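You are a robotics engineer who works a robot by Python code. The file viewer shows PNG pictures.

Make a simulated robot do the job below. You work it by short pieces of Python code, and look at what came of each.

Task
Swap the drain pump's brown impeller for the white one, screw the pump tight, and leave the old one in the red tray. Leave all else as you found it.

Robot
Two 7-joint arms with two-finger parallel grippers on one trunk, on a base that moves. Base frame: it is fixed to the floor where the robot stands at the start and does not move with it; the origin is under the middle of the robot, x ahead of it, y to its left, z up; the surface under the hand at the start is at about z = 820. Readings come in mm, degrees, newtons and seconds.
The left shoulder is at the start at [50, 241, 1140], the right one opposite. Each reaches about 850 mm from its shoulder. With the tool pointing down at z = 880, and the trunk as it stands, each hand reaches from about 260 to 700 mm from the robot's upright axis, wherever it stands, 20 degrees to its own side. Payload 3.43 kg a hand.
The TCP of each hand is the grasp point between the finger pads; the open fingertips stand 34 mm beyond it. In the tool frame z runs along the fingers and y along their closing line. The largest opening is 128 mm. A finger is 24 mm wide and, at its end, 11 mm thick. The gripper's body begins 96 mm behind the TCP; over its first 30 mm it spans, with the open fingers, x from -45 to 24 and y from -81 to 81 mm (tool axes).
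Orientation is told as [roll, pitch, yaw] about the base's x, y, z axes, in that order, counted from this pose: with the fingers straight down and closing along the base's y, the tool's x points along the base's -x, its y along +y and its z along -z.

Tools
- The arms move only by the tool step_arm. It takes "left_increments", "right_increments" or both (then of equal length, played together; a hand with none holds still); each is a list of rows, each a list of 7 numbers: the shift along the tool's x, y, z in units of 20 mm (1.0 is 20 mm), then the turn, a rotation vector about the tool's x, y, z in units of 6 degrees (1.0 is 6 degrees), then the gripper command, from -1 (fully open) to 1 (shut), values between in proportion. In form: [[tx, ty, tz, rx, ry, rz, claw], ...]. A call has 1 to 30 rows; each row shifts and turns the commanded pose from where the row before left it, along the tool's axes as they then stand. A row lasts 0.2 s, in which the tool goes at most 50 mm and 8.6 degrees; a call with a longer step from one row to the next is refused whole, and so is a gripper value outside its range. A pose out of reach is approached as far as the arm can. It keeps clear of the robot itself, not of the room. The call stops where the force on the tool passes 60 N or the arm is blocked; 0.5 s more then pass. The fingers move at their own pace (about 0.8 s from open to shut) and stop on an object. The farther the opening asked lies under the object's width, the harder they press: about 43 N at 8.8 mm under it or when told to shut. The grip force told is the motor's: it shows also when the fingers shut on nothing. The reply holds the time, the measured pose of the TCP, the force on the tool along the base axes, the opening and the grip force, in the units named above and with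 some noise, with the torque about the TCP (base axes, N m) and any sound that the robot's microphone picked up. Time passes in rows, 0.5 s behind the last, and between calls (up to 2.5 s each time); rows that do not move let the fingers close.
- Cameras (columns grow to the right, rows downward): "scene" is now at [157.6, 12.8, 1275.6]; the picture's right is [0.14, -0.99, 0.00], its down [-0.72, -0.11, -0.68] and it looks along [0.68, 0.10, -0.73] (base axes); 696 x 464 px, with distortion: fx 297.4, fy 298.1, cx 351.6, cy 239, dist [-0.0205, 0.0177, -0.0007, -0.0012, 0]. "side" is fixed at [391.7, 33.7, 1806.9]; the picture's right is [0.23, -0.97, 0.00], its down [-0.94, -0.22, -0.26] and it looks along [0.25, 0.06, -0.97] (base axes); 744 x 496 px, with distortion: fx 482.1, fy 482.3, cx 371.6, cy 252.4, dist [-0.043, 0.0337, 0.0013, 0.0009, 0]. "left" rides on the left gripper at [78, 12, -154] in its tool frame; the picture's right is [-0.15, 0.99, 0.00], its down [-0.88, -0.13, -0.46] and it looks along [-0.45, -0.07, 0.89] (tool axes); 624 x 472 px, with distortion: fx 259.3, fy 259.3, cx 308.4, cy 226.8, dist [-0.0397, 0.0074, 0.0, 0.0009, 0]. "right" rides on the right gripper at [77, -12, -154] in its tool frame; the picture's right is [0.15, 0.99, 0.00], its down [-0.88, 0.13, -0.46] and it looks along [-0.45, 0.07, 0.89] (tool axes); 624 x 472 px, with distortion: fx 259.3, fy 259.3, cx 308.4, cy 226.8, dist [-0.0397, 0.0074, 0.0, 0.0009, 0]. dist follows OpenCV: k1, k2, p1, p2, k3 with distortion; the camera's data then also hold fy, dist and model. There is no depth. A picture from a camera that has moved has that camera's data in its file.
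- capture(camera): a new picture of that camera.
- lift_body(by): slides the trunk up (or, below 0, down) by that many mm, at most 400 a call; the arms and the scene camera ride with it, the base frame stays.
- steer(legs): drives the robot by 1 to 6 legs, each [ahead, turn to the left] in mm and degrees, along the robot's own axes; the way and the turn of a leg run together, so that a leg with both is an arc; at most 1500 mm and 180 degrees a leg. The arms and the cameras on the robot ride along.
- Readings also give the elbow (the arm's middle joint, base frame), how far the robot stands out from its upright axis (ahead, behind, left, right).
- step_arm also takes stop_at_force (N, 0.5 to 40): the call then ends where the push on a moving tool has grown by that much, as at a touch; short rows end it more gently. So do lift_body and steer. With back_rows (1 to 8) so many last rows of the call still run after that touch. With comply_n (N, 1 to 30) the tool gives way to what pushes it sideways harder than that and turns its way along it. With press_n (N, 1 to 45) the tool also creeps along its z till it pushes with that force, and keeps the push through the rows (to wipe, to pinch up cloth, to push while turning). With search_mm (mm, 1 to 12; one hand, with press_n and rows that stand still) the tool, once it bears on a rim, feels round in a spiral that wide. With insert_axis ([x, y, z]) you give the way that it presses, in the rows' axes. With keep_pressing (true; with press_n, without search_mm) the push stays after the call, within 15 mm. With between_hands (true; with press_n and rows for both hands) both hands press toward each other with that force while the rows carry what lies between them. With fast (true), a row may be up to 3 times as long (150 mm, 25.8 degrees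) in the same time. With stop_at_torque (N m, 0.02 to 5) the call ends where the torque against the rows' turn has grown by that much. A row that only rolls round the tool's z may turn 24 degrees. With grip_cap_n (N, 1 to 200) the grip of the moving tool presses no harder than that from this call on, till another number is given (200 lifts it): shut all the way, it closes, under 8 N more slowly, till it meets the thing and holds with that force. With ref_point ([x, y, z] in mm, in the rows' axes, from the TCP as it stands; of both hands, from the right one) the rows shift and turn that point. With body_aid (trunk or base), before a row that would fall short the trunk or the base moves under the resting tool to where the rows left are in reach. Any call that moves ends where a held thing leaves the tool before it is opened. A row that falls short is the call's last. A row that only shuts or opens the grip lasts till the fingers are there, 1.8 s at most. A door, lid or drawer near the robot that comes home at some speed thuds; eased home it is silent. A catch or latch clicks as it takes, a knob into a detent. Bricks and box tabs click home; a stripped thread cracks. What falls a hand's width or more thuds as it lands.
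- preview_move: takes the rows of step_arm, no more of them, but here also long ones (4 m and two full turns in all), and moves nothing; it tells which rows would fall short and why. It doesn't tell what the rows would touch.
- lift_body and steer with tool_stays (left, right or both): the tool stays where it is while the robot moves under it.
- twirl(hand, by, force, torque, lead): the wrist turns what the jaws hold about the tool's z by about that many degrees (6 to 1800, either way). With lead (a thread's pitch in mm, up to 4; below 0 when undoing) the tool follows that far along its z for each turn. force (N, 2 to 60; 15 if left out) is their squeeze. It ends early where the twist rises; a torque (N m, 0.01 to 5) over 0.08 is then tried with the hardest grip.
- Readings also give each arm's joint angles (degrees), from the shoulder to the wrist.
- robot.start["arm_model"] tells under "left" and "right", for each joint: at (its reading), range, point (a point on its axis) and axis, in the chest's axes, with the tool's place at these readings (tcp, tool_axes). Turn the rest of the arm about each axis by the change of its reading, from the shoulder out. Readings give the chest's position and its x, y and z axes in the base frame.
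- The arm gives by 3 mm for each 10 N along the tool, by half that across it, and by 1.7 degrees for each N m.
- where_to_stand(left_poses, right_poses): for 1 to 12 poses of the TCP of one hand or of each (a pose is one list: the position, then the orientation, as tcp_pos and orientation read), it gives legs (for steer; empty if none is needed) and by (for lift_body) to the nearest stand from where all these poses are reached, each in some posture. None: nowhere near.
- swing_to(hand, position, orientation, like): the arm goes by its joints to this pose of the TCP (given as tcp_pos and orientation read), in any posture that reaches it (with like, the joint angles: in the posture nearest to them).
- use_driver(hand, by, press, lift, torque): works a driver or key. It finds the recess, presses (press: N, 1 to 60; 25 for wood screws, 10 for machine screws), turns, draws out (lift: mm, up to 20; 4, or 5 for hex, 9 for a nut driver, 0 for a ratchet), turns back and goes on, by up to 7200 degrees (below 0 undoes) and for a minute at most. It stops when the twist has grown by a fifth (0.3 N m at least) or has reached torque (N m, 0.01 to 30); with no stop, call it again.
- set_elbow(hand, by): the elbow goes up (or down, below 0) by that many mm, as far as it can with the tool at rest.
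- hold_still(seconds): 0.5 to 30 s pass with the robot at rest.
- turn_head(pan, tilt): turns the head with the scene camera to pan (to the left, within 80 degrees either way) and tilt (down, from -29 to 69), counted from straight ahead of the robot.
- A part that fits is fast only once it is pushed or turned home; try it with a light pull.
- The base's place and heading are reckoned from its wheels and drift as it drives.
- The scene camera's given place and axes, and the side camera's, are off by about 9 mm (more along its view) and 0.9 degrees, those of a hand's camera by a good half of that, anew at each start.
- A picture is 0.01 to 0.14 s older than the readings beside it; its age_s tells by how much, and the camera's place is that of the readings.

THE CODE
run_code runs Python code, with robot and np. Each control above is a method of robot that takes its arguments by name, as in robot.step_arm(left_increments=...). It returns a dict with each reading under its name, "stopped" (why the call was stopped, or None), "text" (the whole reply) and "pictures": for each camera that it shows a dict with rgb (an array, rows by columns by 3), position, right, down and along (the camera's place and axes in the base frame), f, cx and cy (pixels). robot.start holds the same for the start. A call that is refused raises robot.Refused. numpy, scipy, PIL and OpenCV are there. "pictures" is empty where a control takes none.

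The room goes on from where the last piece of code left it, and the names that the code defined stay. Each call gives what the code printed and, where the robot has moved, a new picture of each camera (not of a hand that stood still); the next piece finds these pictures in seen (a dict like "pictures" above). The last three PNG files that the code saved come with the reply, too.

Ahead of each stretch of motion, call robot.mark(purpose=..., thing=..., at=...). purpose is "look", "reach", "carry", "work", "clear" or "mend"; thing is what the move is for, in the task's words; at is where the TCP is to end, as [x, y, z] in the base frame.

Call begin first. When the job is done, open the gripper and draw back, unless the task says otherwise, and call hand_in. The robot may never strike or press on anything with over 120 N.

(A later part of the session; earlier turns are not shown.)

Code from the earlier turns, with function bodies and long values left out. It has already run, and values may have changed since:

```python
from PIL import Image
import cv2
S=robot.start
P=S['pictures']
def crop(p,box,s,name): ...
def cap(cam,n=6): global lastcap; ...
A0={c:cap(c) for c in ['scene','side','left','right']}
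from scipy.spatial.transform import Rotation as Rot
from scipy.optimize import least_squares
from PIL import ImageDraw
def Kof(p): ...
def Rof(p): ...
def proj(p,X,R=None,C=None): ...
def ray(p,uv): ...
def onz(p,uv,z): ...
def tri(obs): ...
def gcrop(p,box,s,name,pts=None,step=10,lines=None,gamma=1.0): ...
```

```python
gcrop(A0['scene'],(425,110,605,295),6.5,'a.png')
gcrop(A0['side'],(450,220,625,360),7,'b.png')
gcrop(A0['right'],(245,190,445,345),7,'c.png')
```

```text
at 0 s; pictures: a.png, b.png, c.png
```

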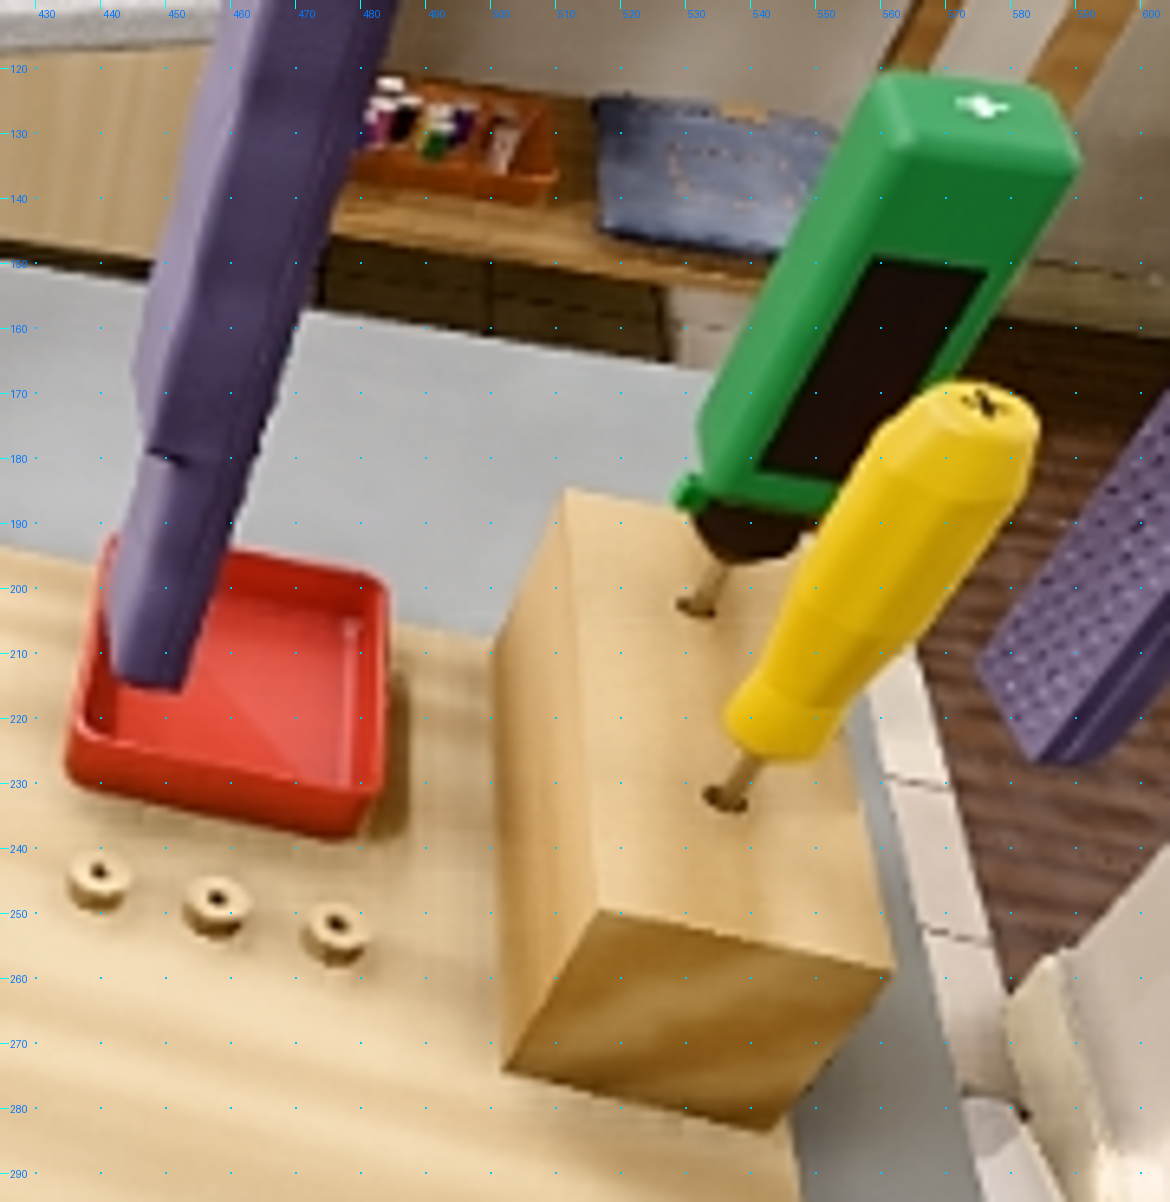

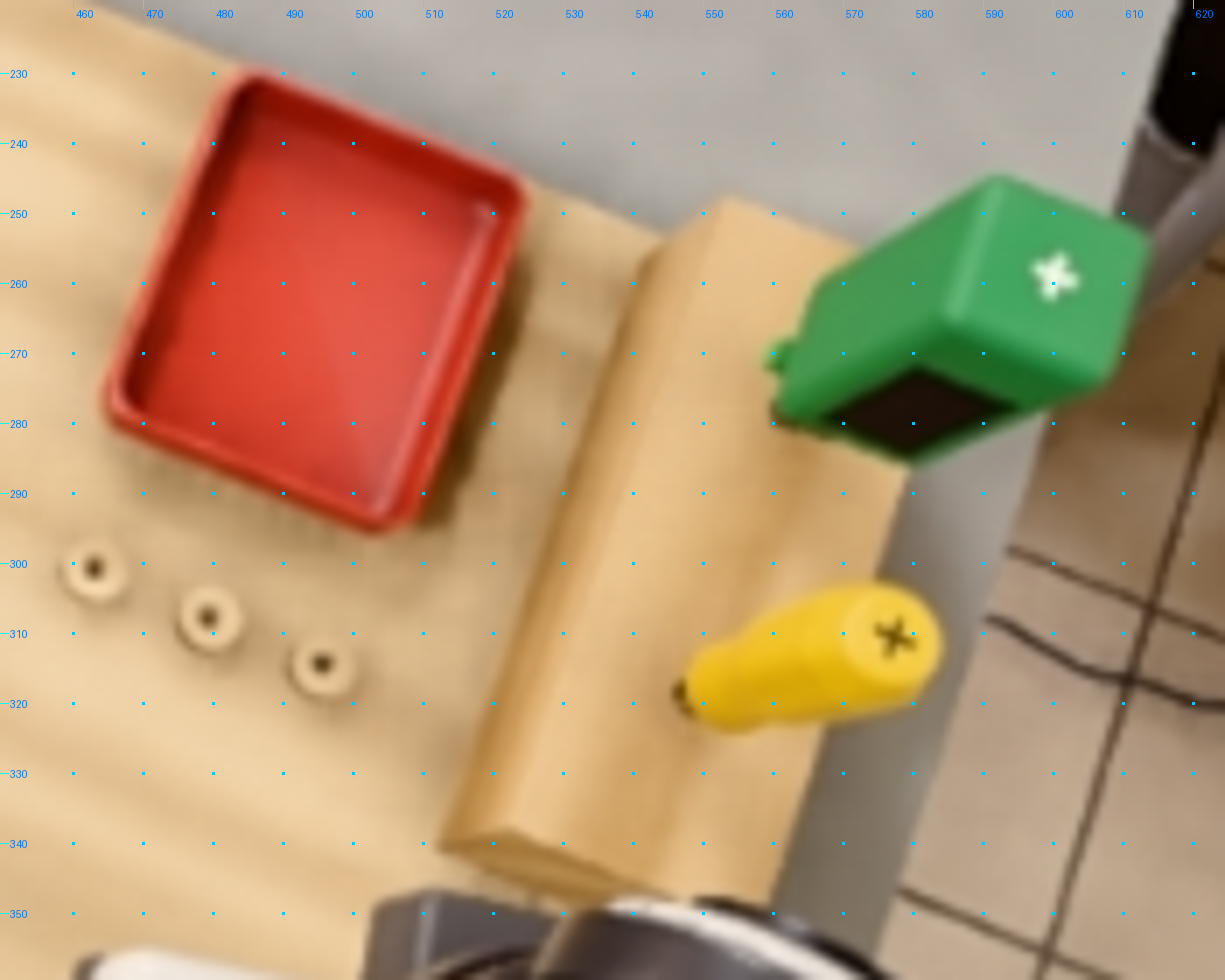

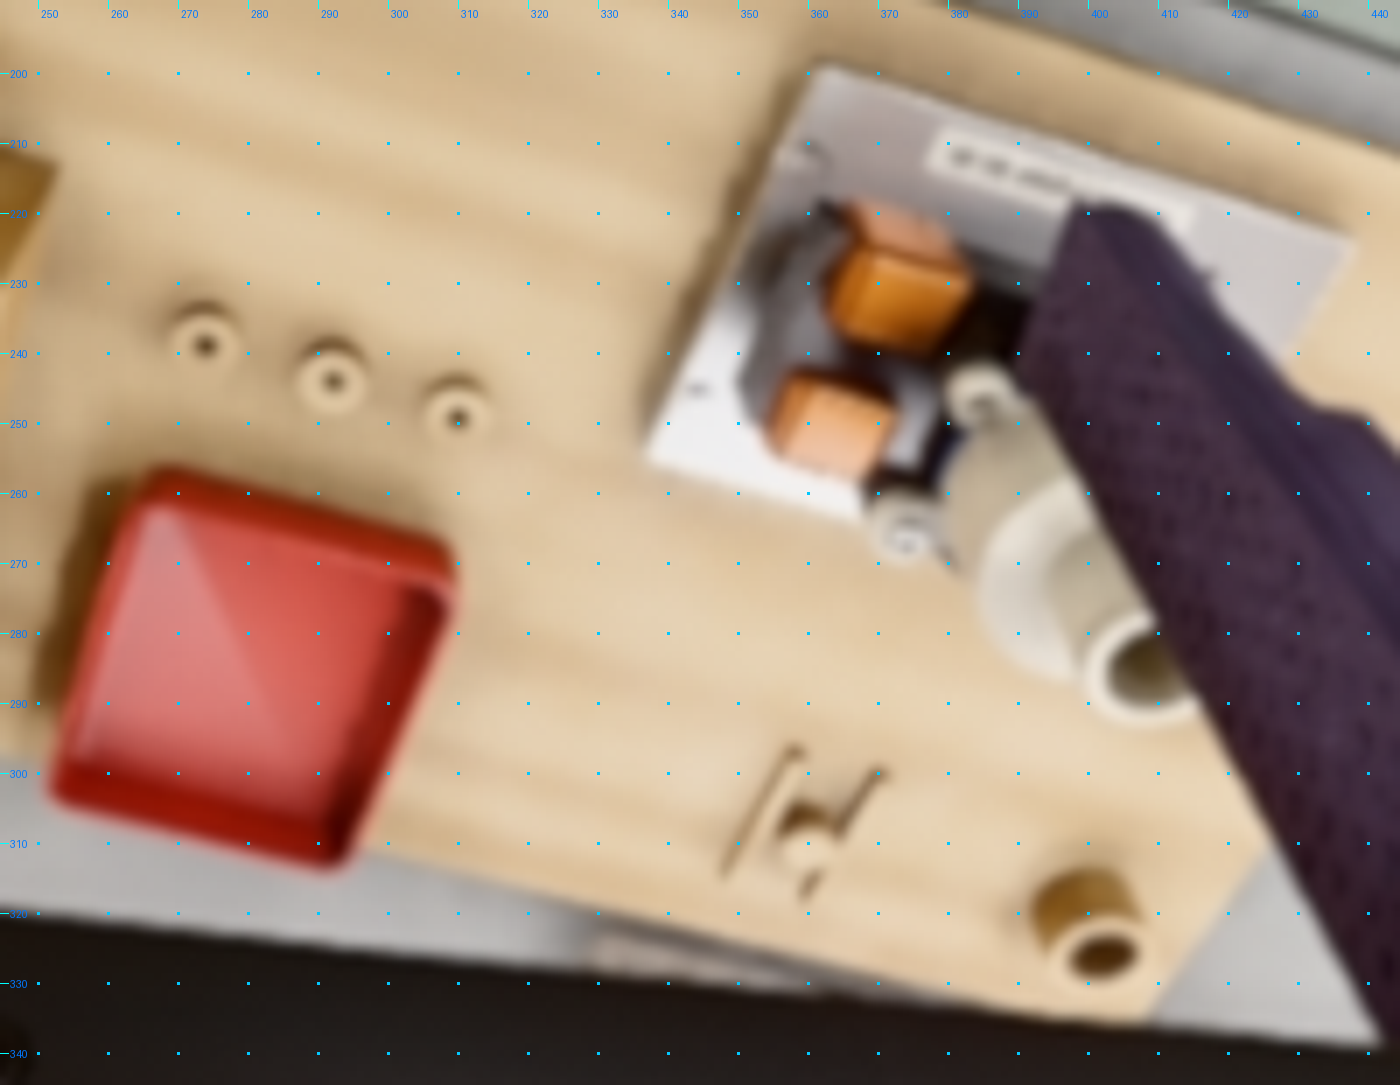

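```python
V={c+'0':(c,A0[c]) for c in A0}
OBS={}
def add(view,box,s,**kw):
    for k,(X,Y) in kw.items(): OBS.setdefault(k,{})[view]=np.array([box[0]+X/s-.5,box[1]+Y/s-.5])
add('scene0',(300,170),9,cup=(367,121),inlet=(668,269),sA=(597,632),sB=(838,467),pin=(788,593),plNL=(209,864),plNR=(930,1046),plFR=(1035,622),plFL=(399,484),imp=(200,268),bdFL=(279,60),arrow=(337,650))
add('side0',(330,230),9,inlet=(609,583),sA=(523,798),sB=(776,612),sC=(485,488),pin=(703,768),plNL=(163,790),plNR=(790,1065),plFR=(990,573),plFL=(378,315),imp=(188,142))
add('left0',(205,235),8,sA=(338,430),pin=(185,498),plNL=(745,143),plFL=(735,559),arrow=(718,383),bdNL=(1185,45))
add('scene0',(425,110),6.5,h1=(99,872),h2=(217,898),h3=(337,923),gx=(982,104),yx=(984,403),ghole=(697,605),yhole=(725,798),bkNL=(602,909),bkNR=(893,970),bkFL=(567,488),bkNLb=(502,1069))
add('side0',(450,220),7,h1=(94,568),h2=(208,617),h3=(322,664),gx=(1055,276),yx=(895,637),bkNL=(510,829),bkFL=(727,195),bkNLb=(438,848))
add('right0',(245,190),7,h1=(458,418),h2=(333,381),h3=(206,345),cup=(1104,956),sB=(906,538),pin=(985,402),plNR=(822,62),plFR=(643,459),plNL=(1357,240),peg=(808,848),bkNLb=(60,163))
add('side0',(300,170),4,cup=(291,135),peg=(462,221),bdFL=(252,42),bdNL=(10,555))
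CAM={c:np.zeros(6) for c in A0}
PT={}
def corr(c,p,par=None):
    par=CAM[c] if par is None else par
    R=Rof(p); q=dict(p); q['position']=np.array(p['position'])+R@par[:3]
    R2=R@Rot.from_rotvec(np.radians(par[3:])).as_matrix()
    q['right'],q['down'],q['along']=R2.T; return q
def cv(view): return corr(*V[view])
EXTRA=[]
SIG={}
def BA(verbose=True):
    names=[k for k in OBS if len(OBS[k])>=2]
    cams=list(CAM)
    for k in names:
        if k not in PT: PT[k]=tri([(cv(v),uv) for v,uv in OBS[k].items()])[0]
    x0=np.concatenate([CAM[c] for c in cams]+[PT[k] for k in names])
    byv={v:[k for k in names if v in OBS[k]] for v in V}
    def un(x): return {c:x[6*i:6*i+6] for i,c in enumerate(cams)},{k:x[6*len(cams)+3*i:6*len(cams)+3*i+3] for i,k in enumerate(names)}
    def f(x):
        cm,pt=un(x); r=[]
        for v,ks in byv.items():
            if not ks: continue
            c,p=V[v]; q=corr(c,p,cm[c])
            r.append(((proj(q,[pt[k] for k in ks])-np.array([OBS[k][v] for k in ks]))/np.array([SIG.get(k,0.4) for k in ks])[:,None]).ravel())
        for c in cams:
            s=1 if c in('scene','side') else .55
            r.append(cm[c]/(s*np.array([4.5,4.5,7,.55,.55,.55])))
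        for e in EXTRA: r.append(np.atleast_1d(e(cm,pt)).ravel())
        return np.concatenate(r)
    s=least_squares(f,x0,loss='soft_l1',f_scale=2.); cm,pt=un(s.x)
    sd=np.sqrt(np.diag(np.linalg.pinv(s.jac.T@s.jac))); sc,sp=un(sd)
    CAM.update(cm); PT.update(pt)
    if verbose:
        for c in cams: print(c,cm[c],sc[c])
        for k in names: print(k,pt[k],sp[k],'maxres %.2f'%max(np.linalg.norm(proj(cv(v),pt[k])[0]-uv) for v,uv in OBS[k].items()),len(OBS[k]))
def samez(ks,s=.2): return lambda cm,pt:(np.array([pt[k][2] for k in ks if k in pt])-np.mean([pt[k][2] for k in ks if k in pt]))/s
EXTRA+=[samez(['h1','h2','h3']),samez(['plNL','plNR','plFR','plFL','arrow'],.4),samez(['sA','sB','sC']),samez(['bdFL','bdNL','bkNLb'],.4),samez(['bkNL','bkFL'])]
BA()
for k in ['ghole','yhole','bkNR']: print(k,onz(cv('scene0'),OBS[k]['scene0'],PT['bkNL'][2]))
print('sC',onz(cv('side0'),OBS['sC']['side0'],PT['sA'][2]))
```

```text
scene [ 1.76 -7.47  8.22  0.63 -0.2   0.73] [2.5  3.1  3.34 0.24 0.24 0.23]
side [-3.73 -0.36  3.73  0.02 -0.36 -0.12] [3.63 3.72 5.55 0.27 0.24 0.23]
left [ 1.99  1.08  3.41  0.05  0.3  -0.11] [2.4  2.22 3.4  0.25 0.3  0.24]
right [-2.02 -4.48 -8.01  0.44  0.04 -0.01] [2.39 2.58 3.54 0.27 0.24 0.22]
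cup [740.   124.   860.26] [6.06 3.01 6.34] maxres 0.17 3
inlet [543.54  32.63 976.12] [3.8  2.29 4.86] maxres 0.07 2
sA [506.47  39.96 921.24] [3.61 2.29 5.22] maxres 0.21 3
sB [556.08  -2.07 921.25] [3.99 2.33 5.22] maxres 0.34 3
pin [520.43   5.89 920.36] [3.69 2.29 5.21] maxres 0.36 4
plNL [498.8  116.58 850.95] [3.75 2.63 6.05] maxres 0.36 4
plNR [472.46 -28.87 851.12] [3.55 2.37 6.05] maxres 0.17 3
plFR [588.03 -49.58 851.12] [4.51 2.56 6.06] maxres 0.15 3
plFL [614.29  95.68 851.14] [4.78 2.69 6.06] maxres 0.28 3
imp [631.88 142.56 895.58] [4.82 2.88 5.75] maxres 0.03 2
bdFL [795.55 159.18 838.46] [6.81 3.36 6.49] maxres 0.21 2
arrow [560.97 100.56 851.12] [4.37 2.66 6.06] maxres 0.33 2
bdNL [496.23 212.53 838.34] [3.88 3.29 6.49] maxres 0.34 2
h1 [584.85 -99.12 846.97] [4.56 2.75 6.29] maxres 0.14 3
h2 [ 578.44 -133.26  846.98] [4.52 2.94 6.29] maxres 0.09 3
h3 [ 572.62 -167.16  846.98] [4.48 3.16 6.29] maxres 0.11 3
gx [ 657.96 -269.55 1061.13] [4.81 3.85 4.54] maxres 0.08 2
yx [ 574.34 -255.22 1031.25] [4.12 3.61 4.62] maxres 0.16 2
bkNL [ 529.7  -209.9   906.74] [4.03 3.38 5.81] maxres 0.05 2
bkFL [ 715.16 -242.37  906.75] [5.75 3.9  5.81] maxres 0.20 2
bkNLb [ 530.49 -208.96  838.44] [4.19 3.51 6.48] maxres 0.35 3
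peg [718.06  27.47 849.82] [5.87 2.74 6.61] maxres 0.16 2
ghole [ 659.28 -267.57  906.74]
yhole [ 575.36 -252.46  906.74]
bkNR [ 517.72 -276.3   906.74]
sC [567.07  61.71 921.24]
at 0 s; pictures: none, as the robot has not moved
```

```python
def montage(ims,name,cols=2):
    w=max(i.width for i in ims); h=max(i.height for i in ims); rows=(len(ims)+cols-1)//cols
    M=Image.new('RGB',(w*cols,h*rows))
    for i,m in enumerate(ims): M.paste(m,((i%cols)*w,(i//cols)*h))
    M.save(name)
R0=np.diag([-1.,1,-1])
def Rtool(o): return Rot.from_euler('xyz',o,degrees=True).as_matrix()@R0
def tips(st,h,sg):
    R=Rtool(st[h+'_orientation']); t=np.array(st[h+'_tcp_pos']); w=st[h+'_grip_width']/2
    return [t+R@np.array([x,sg*(w+dy),34]) for x in(-12,12) for dy in (0,11)]
ims=[];BX=[]
for v,h in [('scene0','left'),('scene0','right'),('left0','left'),('right0','right')]:
    for sg in (1,-1):
        uv=proj(cv(v),tips(S,h,sg)); c=uv.mean(0).astype(int); b=(c[0]-25,c[1]-25,c[0]+25,c[1]+25); BX.append((v,h,sg,b)); print(v,h,sg,b,uv.ravel())
        ims.append(gcrop(V[v][1],b,10,None,pts=uv,gamma=.6))
montage(ims[:4],'a.png'); montage(ims[4:],'b.png')
ims=[]
for v,h,sg in [('side0','left',-1),('side0','right',1),('right0','left',-1),('left0','right',1)]:
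    uv=proj(cv(v),tips(S,h,sg)); c=uv.mean(0).astype(int); b=(c[0]-25,c[1]-25,c[0]+25,c[1]+25); BX.append((v,h,sg,b)); print(v,h,sg,b,uv.ravel())
    ims.append(gcrop(V[v][1],b,10,None,pts=uv,gamma=.6))
montage(ims,'c.png')
```

```text
scene0 left 1 (np.int64(148), np.int64(234), np.int64(198), np.int64(284)) [184.62 250.78 175.   249.78 172.13 268.5  162.02 267.37]
scene0 left -1 (np.int64(279), np.int64(248), np.int64(329), np.int64(298)) [302.08 263.01 312.7  264.11 295.76 282.32 306.97 283.57]
scene0 right 1 (np.int64(426), np.int64(187), np.int64(476), np.int64(237)) [455.48 205.69 445.29 204.87 457.8  220.42 447.05 219.51]
scene0 right -1 (np.int64(564), np.int64(198), np.int64(614), np.int64(248)) [578.98 215.58 590.13 216.46 588.25 231.44 600.09 232.43]
left0 left 1 (np.int64(371), np.int64(168), np.int64(421), np.int64(218)) [389.52 209.2  403.79 207.34 389.46 179.37 404.52 177.35]
left0 left -1 (np.int64(193), np.int64(192), np.int64(243), np.int64(242)) [229.07 230.19 215.97 231.92 220.36 202.7  206.61 204.65]
right0 right 1 (np.int64(364), np.int64(201), np.int64(414), np.int64(251)) [379.06 237.96 391.45 239.59 386.92 212.42 399.88 214.25]
right0 right -1 (np.int64(196), np.int64(178), np.int64(246), np.int64(228)) [227.95 218.06 214.55 216.29 228.26 190.47 214.17 188.56]
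side0 left -1 (np.int64(310), np.int64(384), np.int64(360), np.int64(434)) [333.81 400.29 340.84 402.05 329.85 416.42 336.93 418.21]
side0 right 1 (np.int64(416), np.int64(351), np.int64(466), np.int64(401)) [446.66 369.36 439.44 367.62 443.49 385.53 436.21 383.76]
right0 left -1 (np.int64(549), np.int64(123), np.int64(599), np.int64(173)) [572.27 163.59 560.89 161.57 589.15 134.59 577.27 132.33]
left0 right 1 (np.int64(62), np.int64(305), np.int64(112), np.int64(355)) [ 89.61 339.97 100.18 339.04  75.59 321.58  86.57 320.53]
at 0 s; pictures: a.png, b.png, c.png
```

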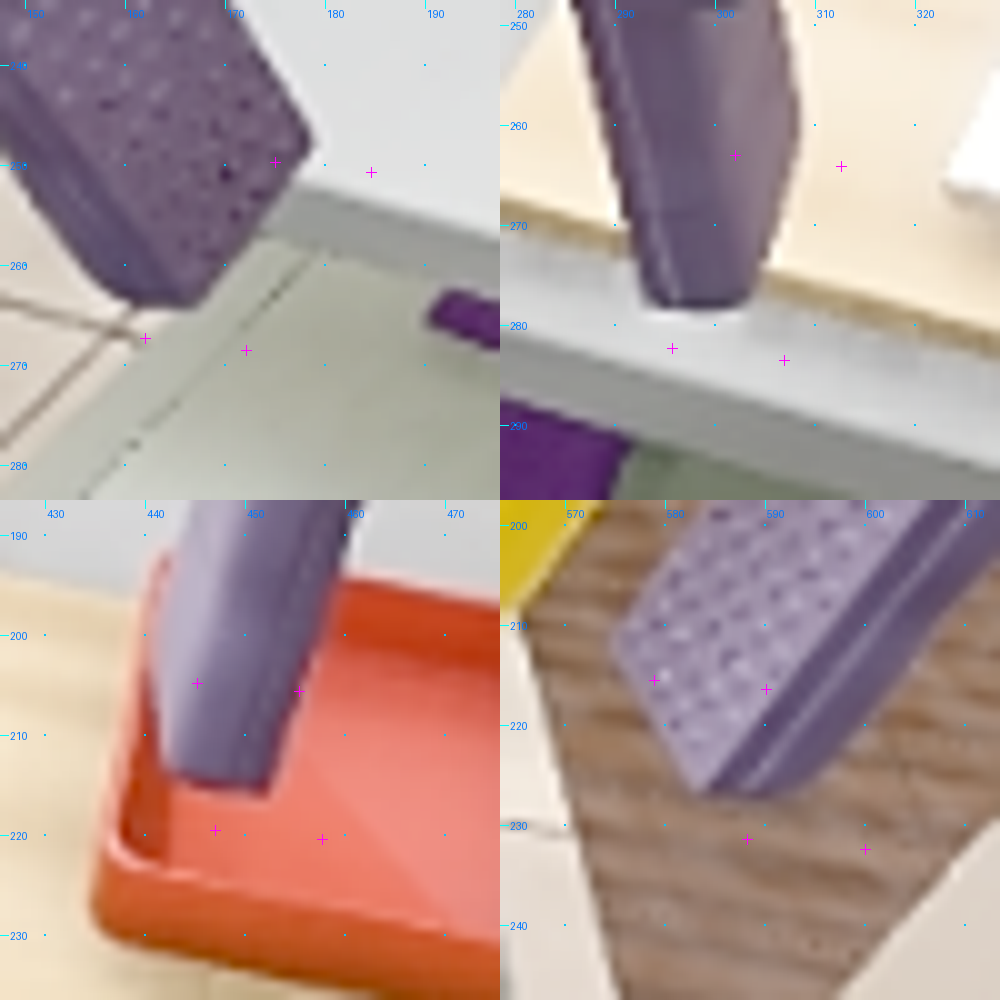

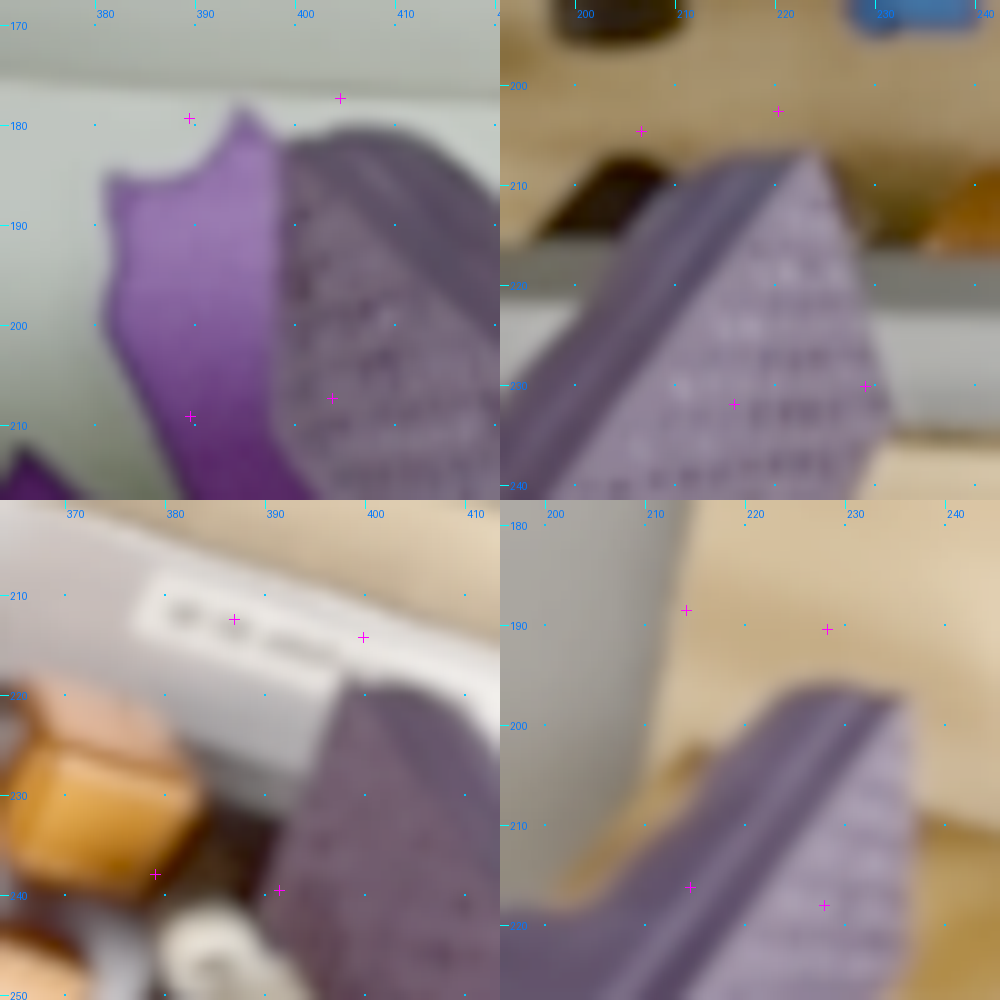

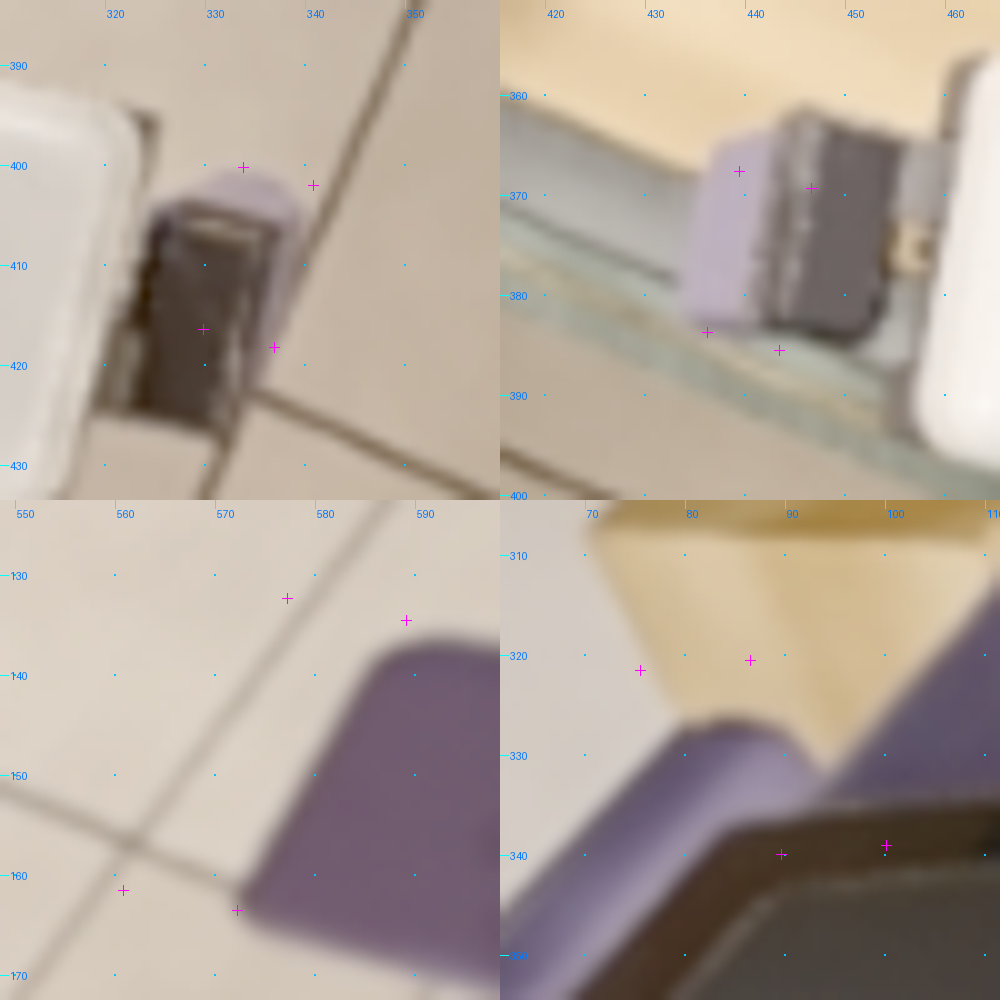

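```python
FO=[('scene0','left',1,-1,(178.8,247.8)),('scene0','left',1,1,(167.0,264.6)),('scene0','left',-1,1,(292.8,277.8)),('scene0','right',1,1,(452.5,216.2)),('scene0','right',-1,-1,(574.3,211.5)),('scene0','right',-1,1,(583.2,226.8)),
('left0','left',1,1,(398.0,181.8)),('left0','left',1,-1,(397.4,210.8)),('left0','left',-1,1,(224.3,206.0)),('left0','left',-1,-1,(232.2,233.0)),
('right0','right',1,1,(398.0,218.0)),('right0','right',1,-1,(389.3,242.8)),('right0','right',-1,1,(236.8,196.8)),('left0','right',1,1,(79.5,327))]
ST={v:S for v in V}
def fing(cm,pt):
    r=[]
    for v,h,sg,xs,uv in FO:
        st=ST[v]; R=Rtool(st[h+'_orientation']); X=np.array(st[h+'_tcp_pos'])+R@np.array([xs*11.7,sg*st[h+'_grip_width']/2,33.8])
        c,p=V[v]; r.append((proj(corr(c,p,cm[c]),X)[0]-uv)/0.8)
    return np.array(r)
EXTRA.append(fing)
BA(); print(fing(CAM,PT)*.8)
for k in ['ghole','yhole','bkNR']: print(k,onz(cv('scene0'),OBS[k]['scene0'],PT['bkNL'][2]))
print('sC',onz(cv('side0'),OBS['sC']['side0'],PT['sA'][2]))
print(lastcap.keys())
for i in range(3):
    q=robot.capture(camera='left')['pictures']['left']; print(q['position'],q['along'])
```

```text
scene [ 3.88 -4.21  8.75  0.48  0.24  0.85] [1.39 1.06 0.59 0.18 0.18 0.1 ]
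side [-1.84  0.03  3.75 -0.09 -0.07  0.11] [3.12 3.51 2.46 0.23 0.2  0.16]
left [-1.44 -1.21  7.32  0.03  0.01  0.11] [0.83 0.74 0.75 0.18 0.19 0.13]
right [-9.7  -9.07 -5.68  0.4   0.04  0.19] [0.96 0.89 1.   0.2  0.21 0.15]
cup [741.49 116.74 854.06] [2.69 1.14 2.69] maxres 0.20 3
inlet [543.69  26.42 970.81] [1.62 0.64 1.71] maxres 0.01 2
sA [506.42  33.71 915.32] [1.35 0.59 1.58] maxres 0.18 3
sB [556.23  -9.04 915.32] [1.5  0.66 1.58] maxres 0.39 3
pin [520.48  -0.86 914.15] [1.27 0.56 1.52] maxres 0.56 4
plNL [499.   110.55 844.54] [1.43 0.72 2.01] maxres 0.38 4
plNR [471.92 -35.76 844.69] [1.3  0.66 2.02] maxres 0.12 3
plFR [588.1  -57.19 844.71] [1.81 0.84 2.03] maxres 0.16 3
plFL [615.05  88.85 844.72] [1.98 0.84 2.03] maxres 0.31 3
imp [633.08 136.12 889.18] [2.14 1.   2.42] maxres 0.04 2
bdFL [797.42 151.54 831.99] [2.99 1.37 2.58] maxres 0.09 2
arrow [561.43  94.1  844.71] [1.89 0.85 2.04] maxres 0.36 2
bdNL [496.83 206.91 831.9 ] [1.61 1.1  2.58] maxres 0.35 2
h1 [ 584.49 -107.06  840.96] [1.87 0.95 2.3 ] maxres 0.12 3
h2 [ 577.91 -141.39  840.96] [1.86 1.05 2.3 ] maxres 0.09 3
h3 [ 571.91 -175.5   840.97] [1.84 1.18 2.3 ] maxres 0.15 3
gx [ 657.4  -278.16 1057.21] [2.14 1.52 1.6 ] maxres 0.02 2
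yx [ 573.3  -263.39 1027.17] [1.81 1.42 1.55] maxres 0.12 2
bkNL [ 528.56 -218.12  901.42] [1.69 1.33 2.19] maxres 0.05 2
bkFL [ 715.04 -251.87  901.42] [2.53 1.63 2.2 ] maxres 0.26 2
bkNLb [ 529.5  -217.54  832.04] [1.72 1.42 2.56] maxres 0.42 3
peg [719.01  19.74 843.83] [2.6  1.09 2.99] maxres 0.12 2
[[ 0.33 -0.34]
 [-0.25  0.11]
 [-1.59  0.24]
 [ 0.87 -0.2 ]
 [-0.34 -0.08]
 [-0.38 -0.16]
 [-0.7  -0.27]
 [-0.27  0.34]
 [ 0.27 -0.01]
 [ 0.99  0.14]
 [-0.78 -0.07]
 [-0.23  0.06]
 [ 0.18 -0.32]
 [-1.3  -0.37]]
ghole [ 658.79 -277.15  901.42]
yhole [ 574.42 -261.41  901.42]
bkNR [ 516.35 -285.23  901.42]
sC [567.5   55.22 915.32]
dict_keys(['stopped', 'text', 'taken', 'pictures'])
[ 261.1  165.7 1228.4] [ 0.45 -0.07 -0.89]
[ 261.1  165.7 1228.4] [ 0.45 -0.07 -0.89]
[ 261.1  165.7 1228.4] [ 0.45 -0.07 -0.89]
at 0 s; pictures: none, as the robot has not moved
```

```python
sc,sd,rt,lf=[cv(v) for v in ['scene0','side0','right0','left0']]
print('nub',tri([(sc,(530.2,185.5)),(sd,(561,270.7))]))
print('padTL',tri([(sc,(558.4,149)),(sd,(580.5,271.7))]))
print('padTR',tri([(sc,(576.8,151)),(sd,(595.3,277.7))]))
print('padBL',tri([(sc,(540.7,181.7)),(sd,(566.5,279))]))
a=gcrop(sc,(520,170,570,210),14,None,gamma=.7)
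b=gcrop(sd,(550,255,600,295),14,None,gamma=.7)
c=gcrop(rt,(180,282,230,322),14,None,gamma=.7)
d=gcrop(sd,(570,240,620,280),14,None,gamma=.7)
montage([a,b,c,d],'a.png')
for uv in [(592,244),(614.5,253),(606.8,275),(584,265.5)]: print(onz(sd,uv,1054))
crop(A0['side'],(272,75,335,150),14,'b.png')
crop(A0['scene'],(330,55,430,125),12,'c.png')
```

```text
nub (array([ 660.34, -259.13,  939.23]), [array([-0.1, -0. ]), array([0., 0.])])
padTL (array([ 639.1 , -261.41, 1026.05]), [array([0., 0.]), array([-0., -0.])])
padTR (array([ 634.04, -286.55, 1027.16]), [array([-0.2, -0.1]), array([0.2, 0.1])])
padBL (array([ 640.52, -262.62,  961.94]), [array([0.1, 0. ]), array([-0.1, -0.1])])
[ 680.54 -263.76 1054.  ]
[ 673.74 -301.25 1054.  ]
[ 634.41 -292.71 1054.  ]
[ 641.68 -255.07 1054.  ]
at 0 s; pictures: a.png, b.png, c.png
```

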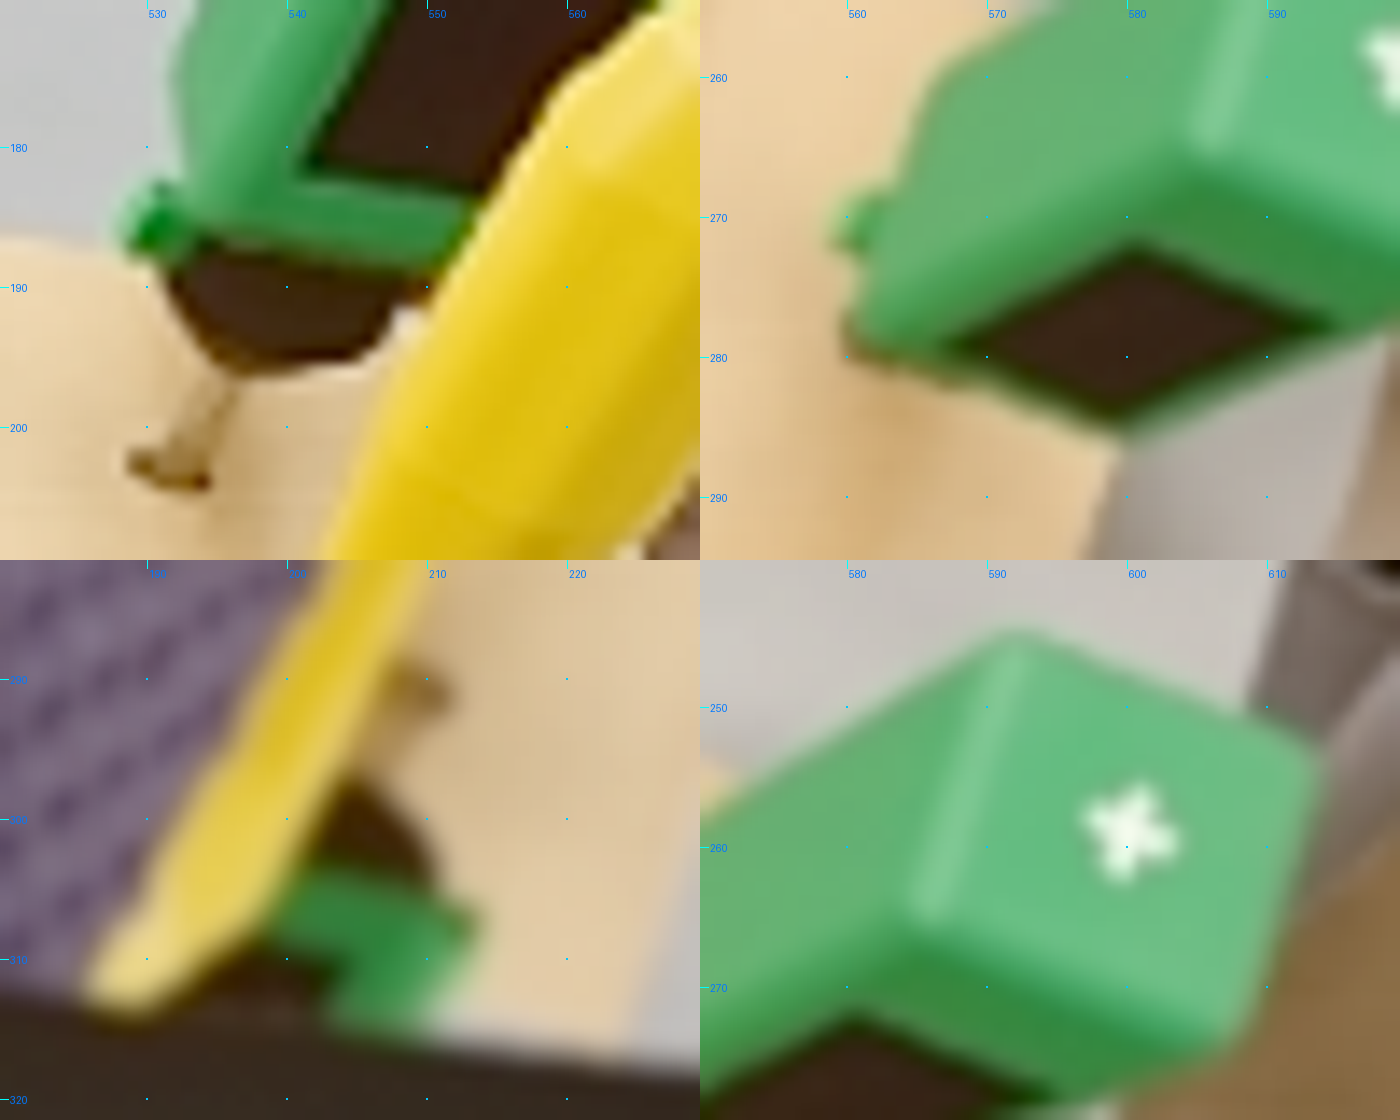

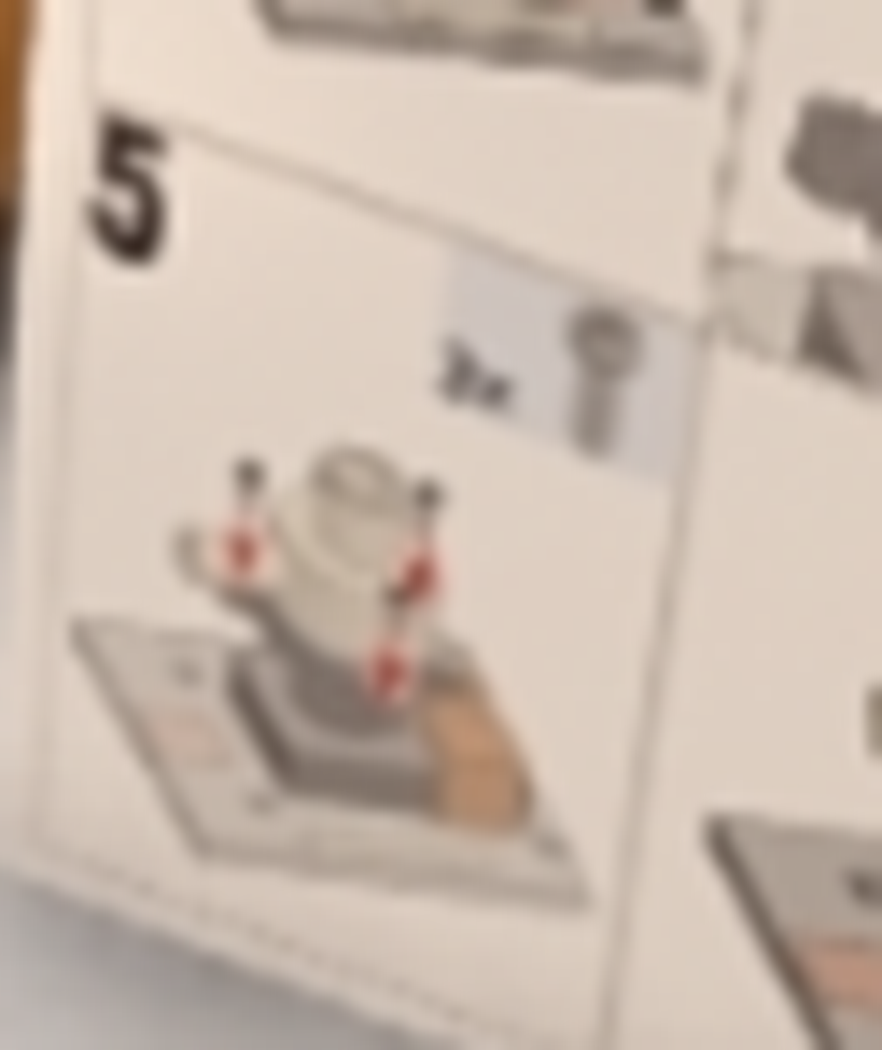

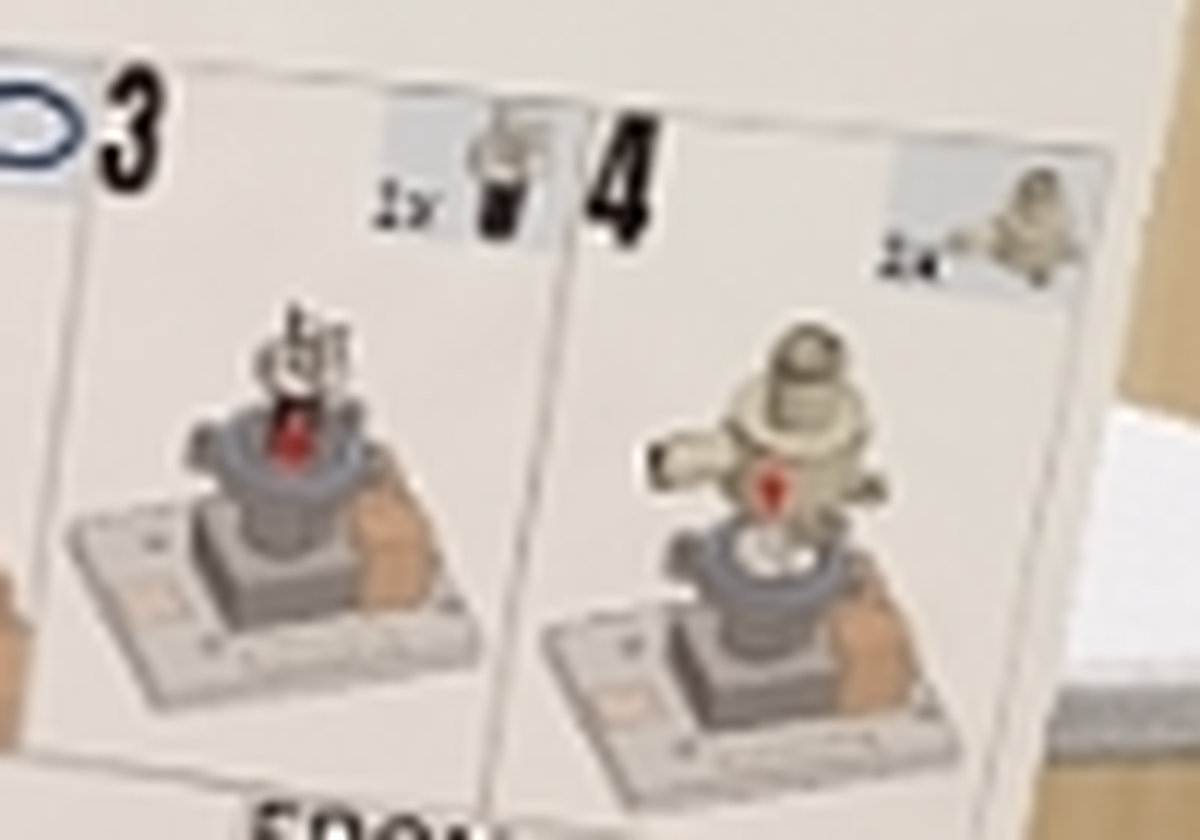

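```python
for uv in [(484,228.5),(526,246),(506,298),(463,279)]: print('tray',onz(sd,uv,854))
for uv in [(57,208),(300,327),(440,392)]: print('table edge',onz(sd,uv,820))
for uv in [(42,214),(300,287),(592,368)]: print('table edge sc',onz(sc,uv,820))
for uv in [(272,136),(445,205)]: print('sheet base',onz(sd,uv,822))
print('sheet top',tri([(sd,(496.5,77)),(sc,(429,53))]))
print('wheel',tri([(lf,(293,62)),(rt,(425,52))]))
for z in (100,150): print(onz(sd,(318,451),z),onz(sd,(412,474),z),onz(lf,(290,65),z),onz(lf,(190,82),z))
Lp=[[633,136,905,0,0,-10],[650,-150,890,0,0,-30],[544,26,985,0,0,-10],[544,26,1050,0,0,-10],[719,20,910,0,0,-10]]
Rp=[[658,-278,1000,0,0,-10],[658,-278,1120,0,0,-10],[567,55,1080,0,0,-10],[567,55,1160,0,0,-10],[506,34,1080,0,0,-10],[584,-107,1000,0,0,-10]]
print(robot.where_to_stand(left_poses=Lp,right_poses=Rp))
gcrop(lf,(90,0,520,230),3,'a.png',step=20)
gcrop(rt,(180,0,520,230),3,'b.png',step=20)
```

```text
tray [ 739.76 -120.62  854.  ]
tray [ 722.22 -211.07  854.  ]
tray [ 606.43 -187.72  854.  ]
tray [625.08 -97.17 854.  ]
table edge [589.17 793.19 820.  ]
table edge [460.86 202.63 820.  ]
table edge [400.32 -98.61 820.  ]
table edge sc [584.74 788.45 820.  ]
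table edge sc [463.4  147.75 820.  ]
table edge sc [ 376.84 -319.53  820.  ]
sheet base [860.46 377.52 822.  ]
sheet base [785.  -34.6 822. ]
sheet top (array([ 933.52,  -59.72, 1080.9 ]), [array([0.3, 0.1]), array([-0.4, -0. ])])
wheel (array([181.21, 138.08, 462.17]), [array([0.2, 0.4]), array([-0. , -0.4])])
[129.57 160.29 100.  ] [ 130.98 -157.55  100.  ] [148.79 112.64 100.  ] [ 144.01 -276.79  100.  ]
[137.28 156.63 150.  ] [ 138.65 -151.88  150.  ] [153.89 114.93 150.  ] [ 149.32 -257.14  150.  ]
{'stopped': None, 'text': 'legs: None\nby: None', 'legs': None, 'by': None, 'pictures': {}}
at 0 s; pictures: scene, side, a.png, b.png
```

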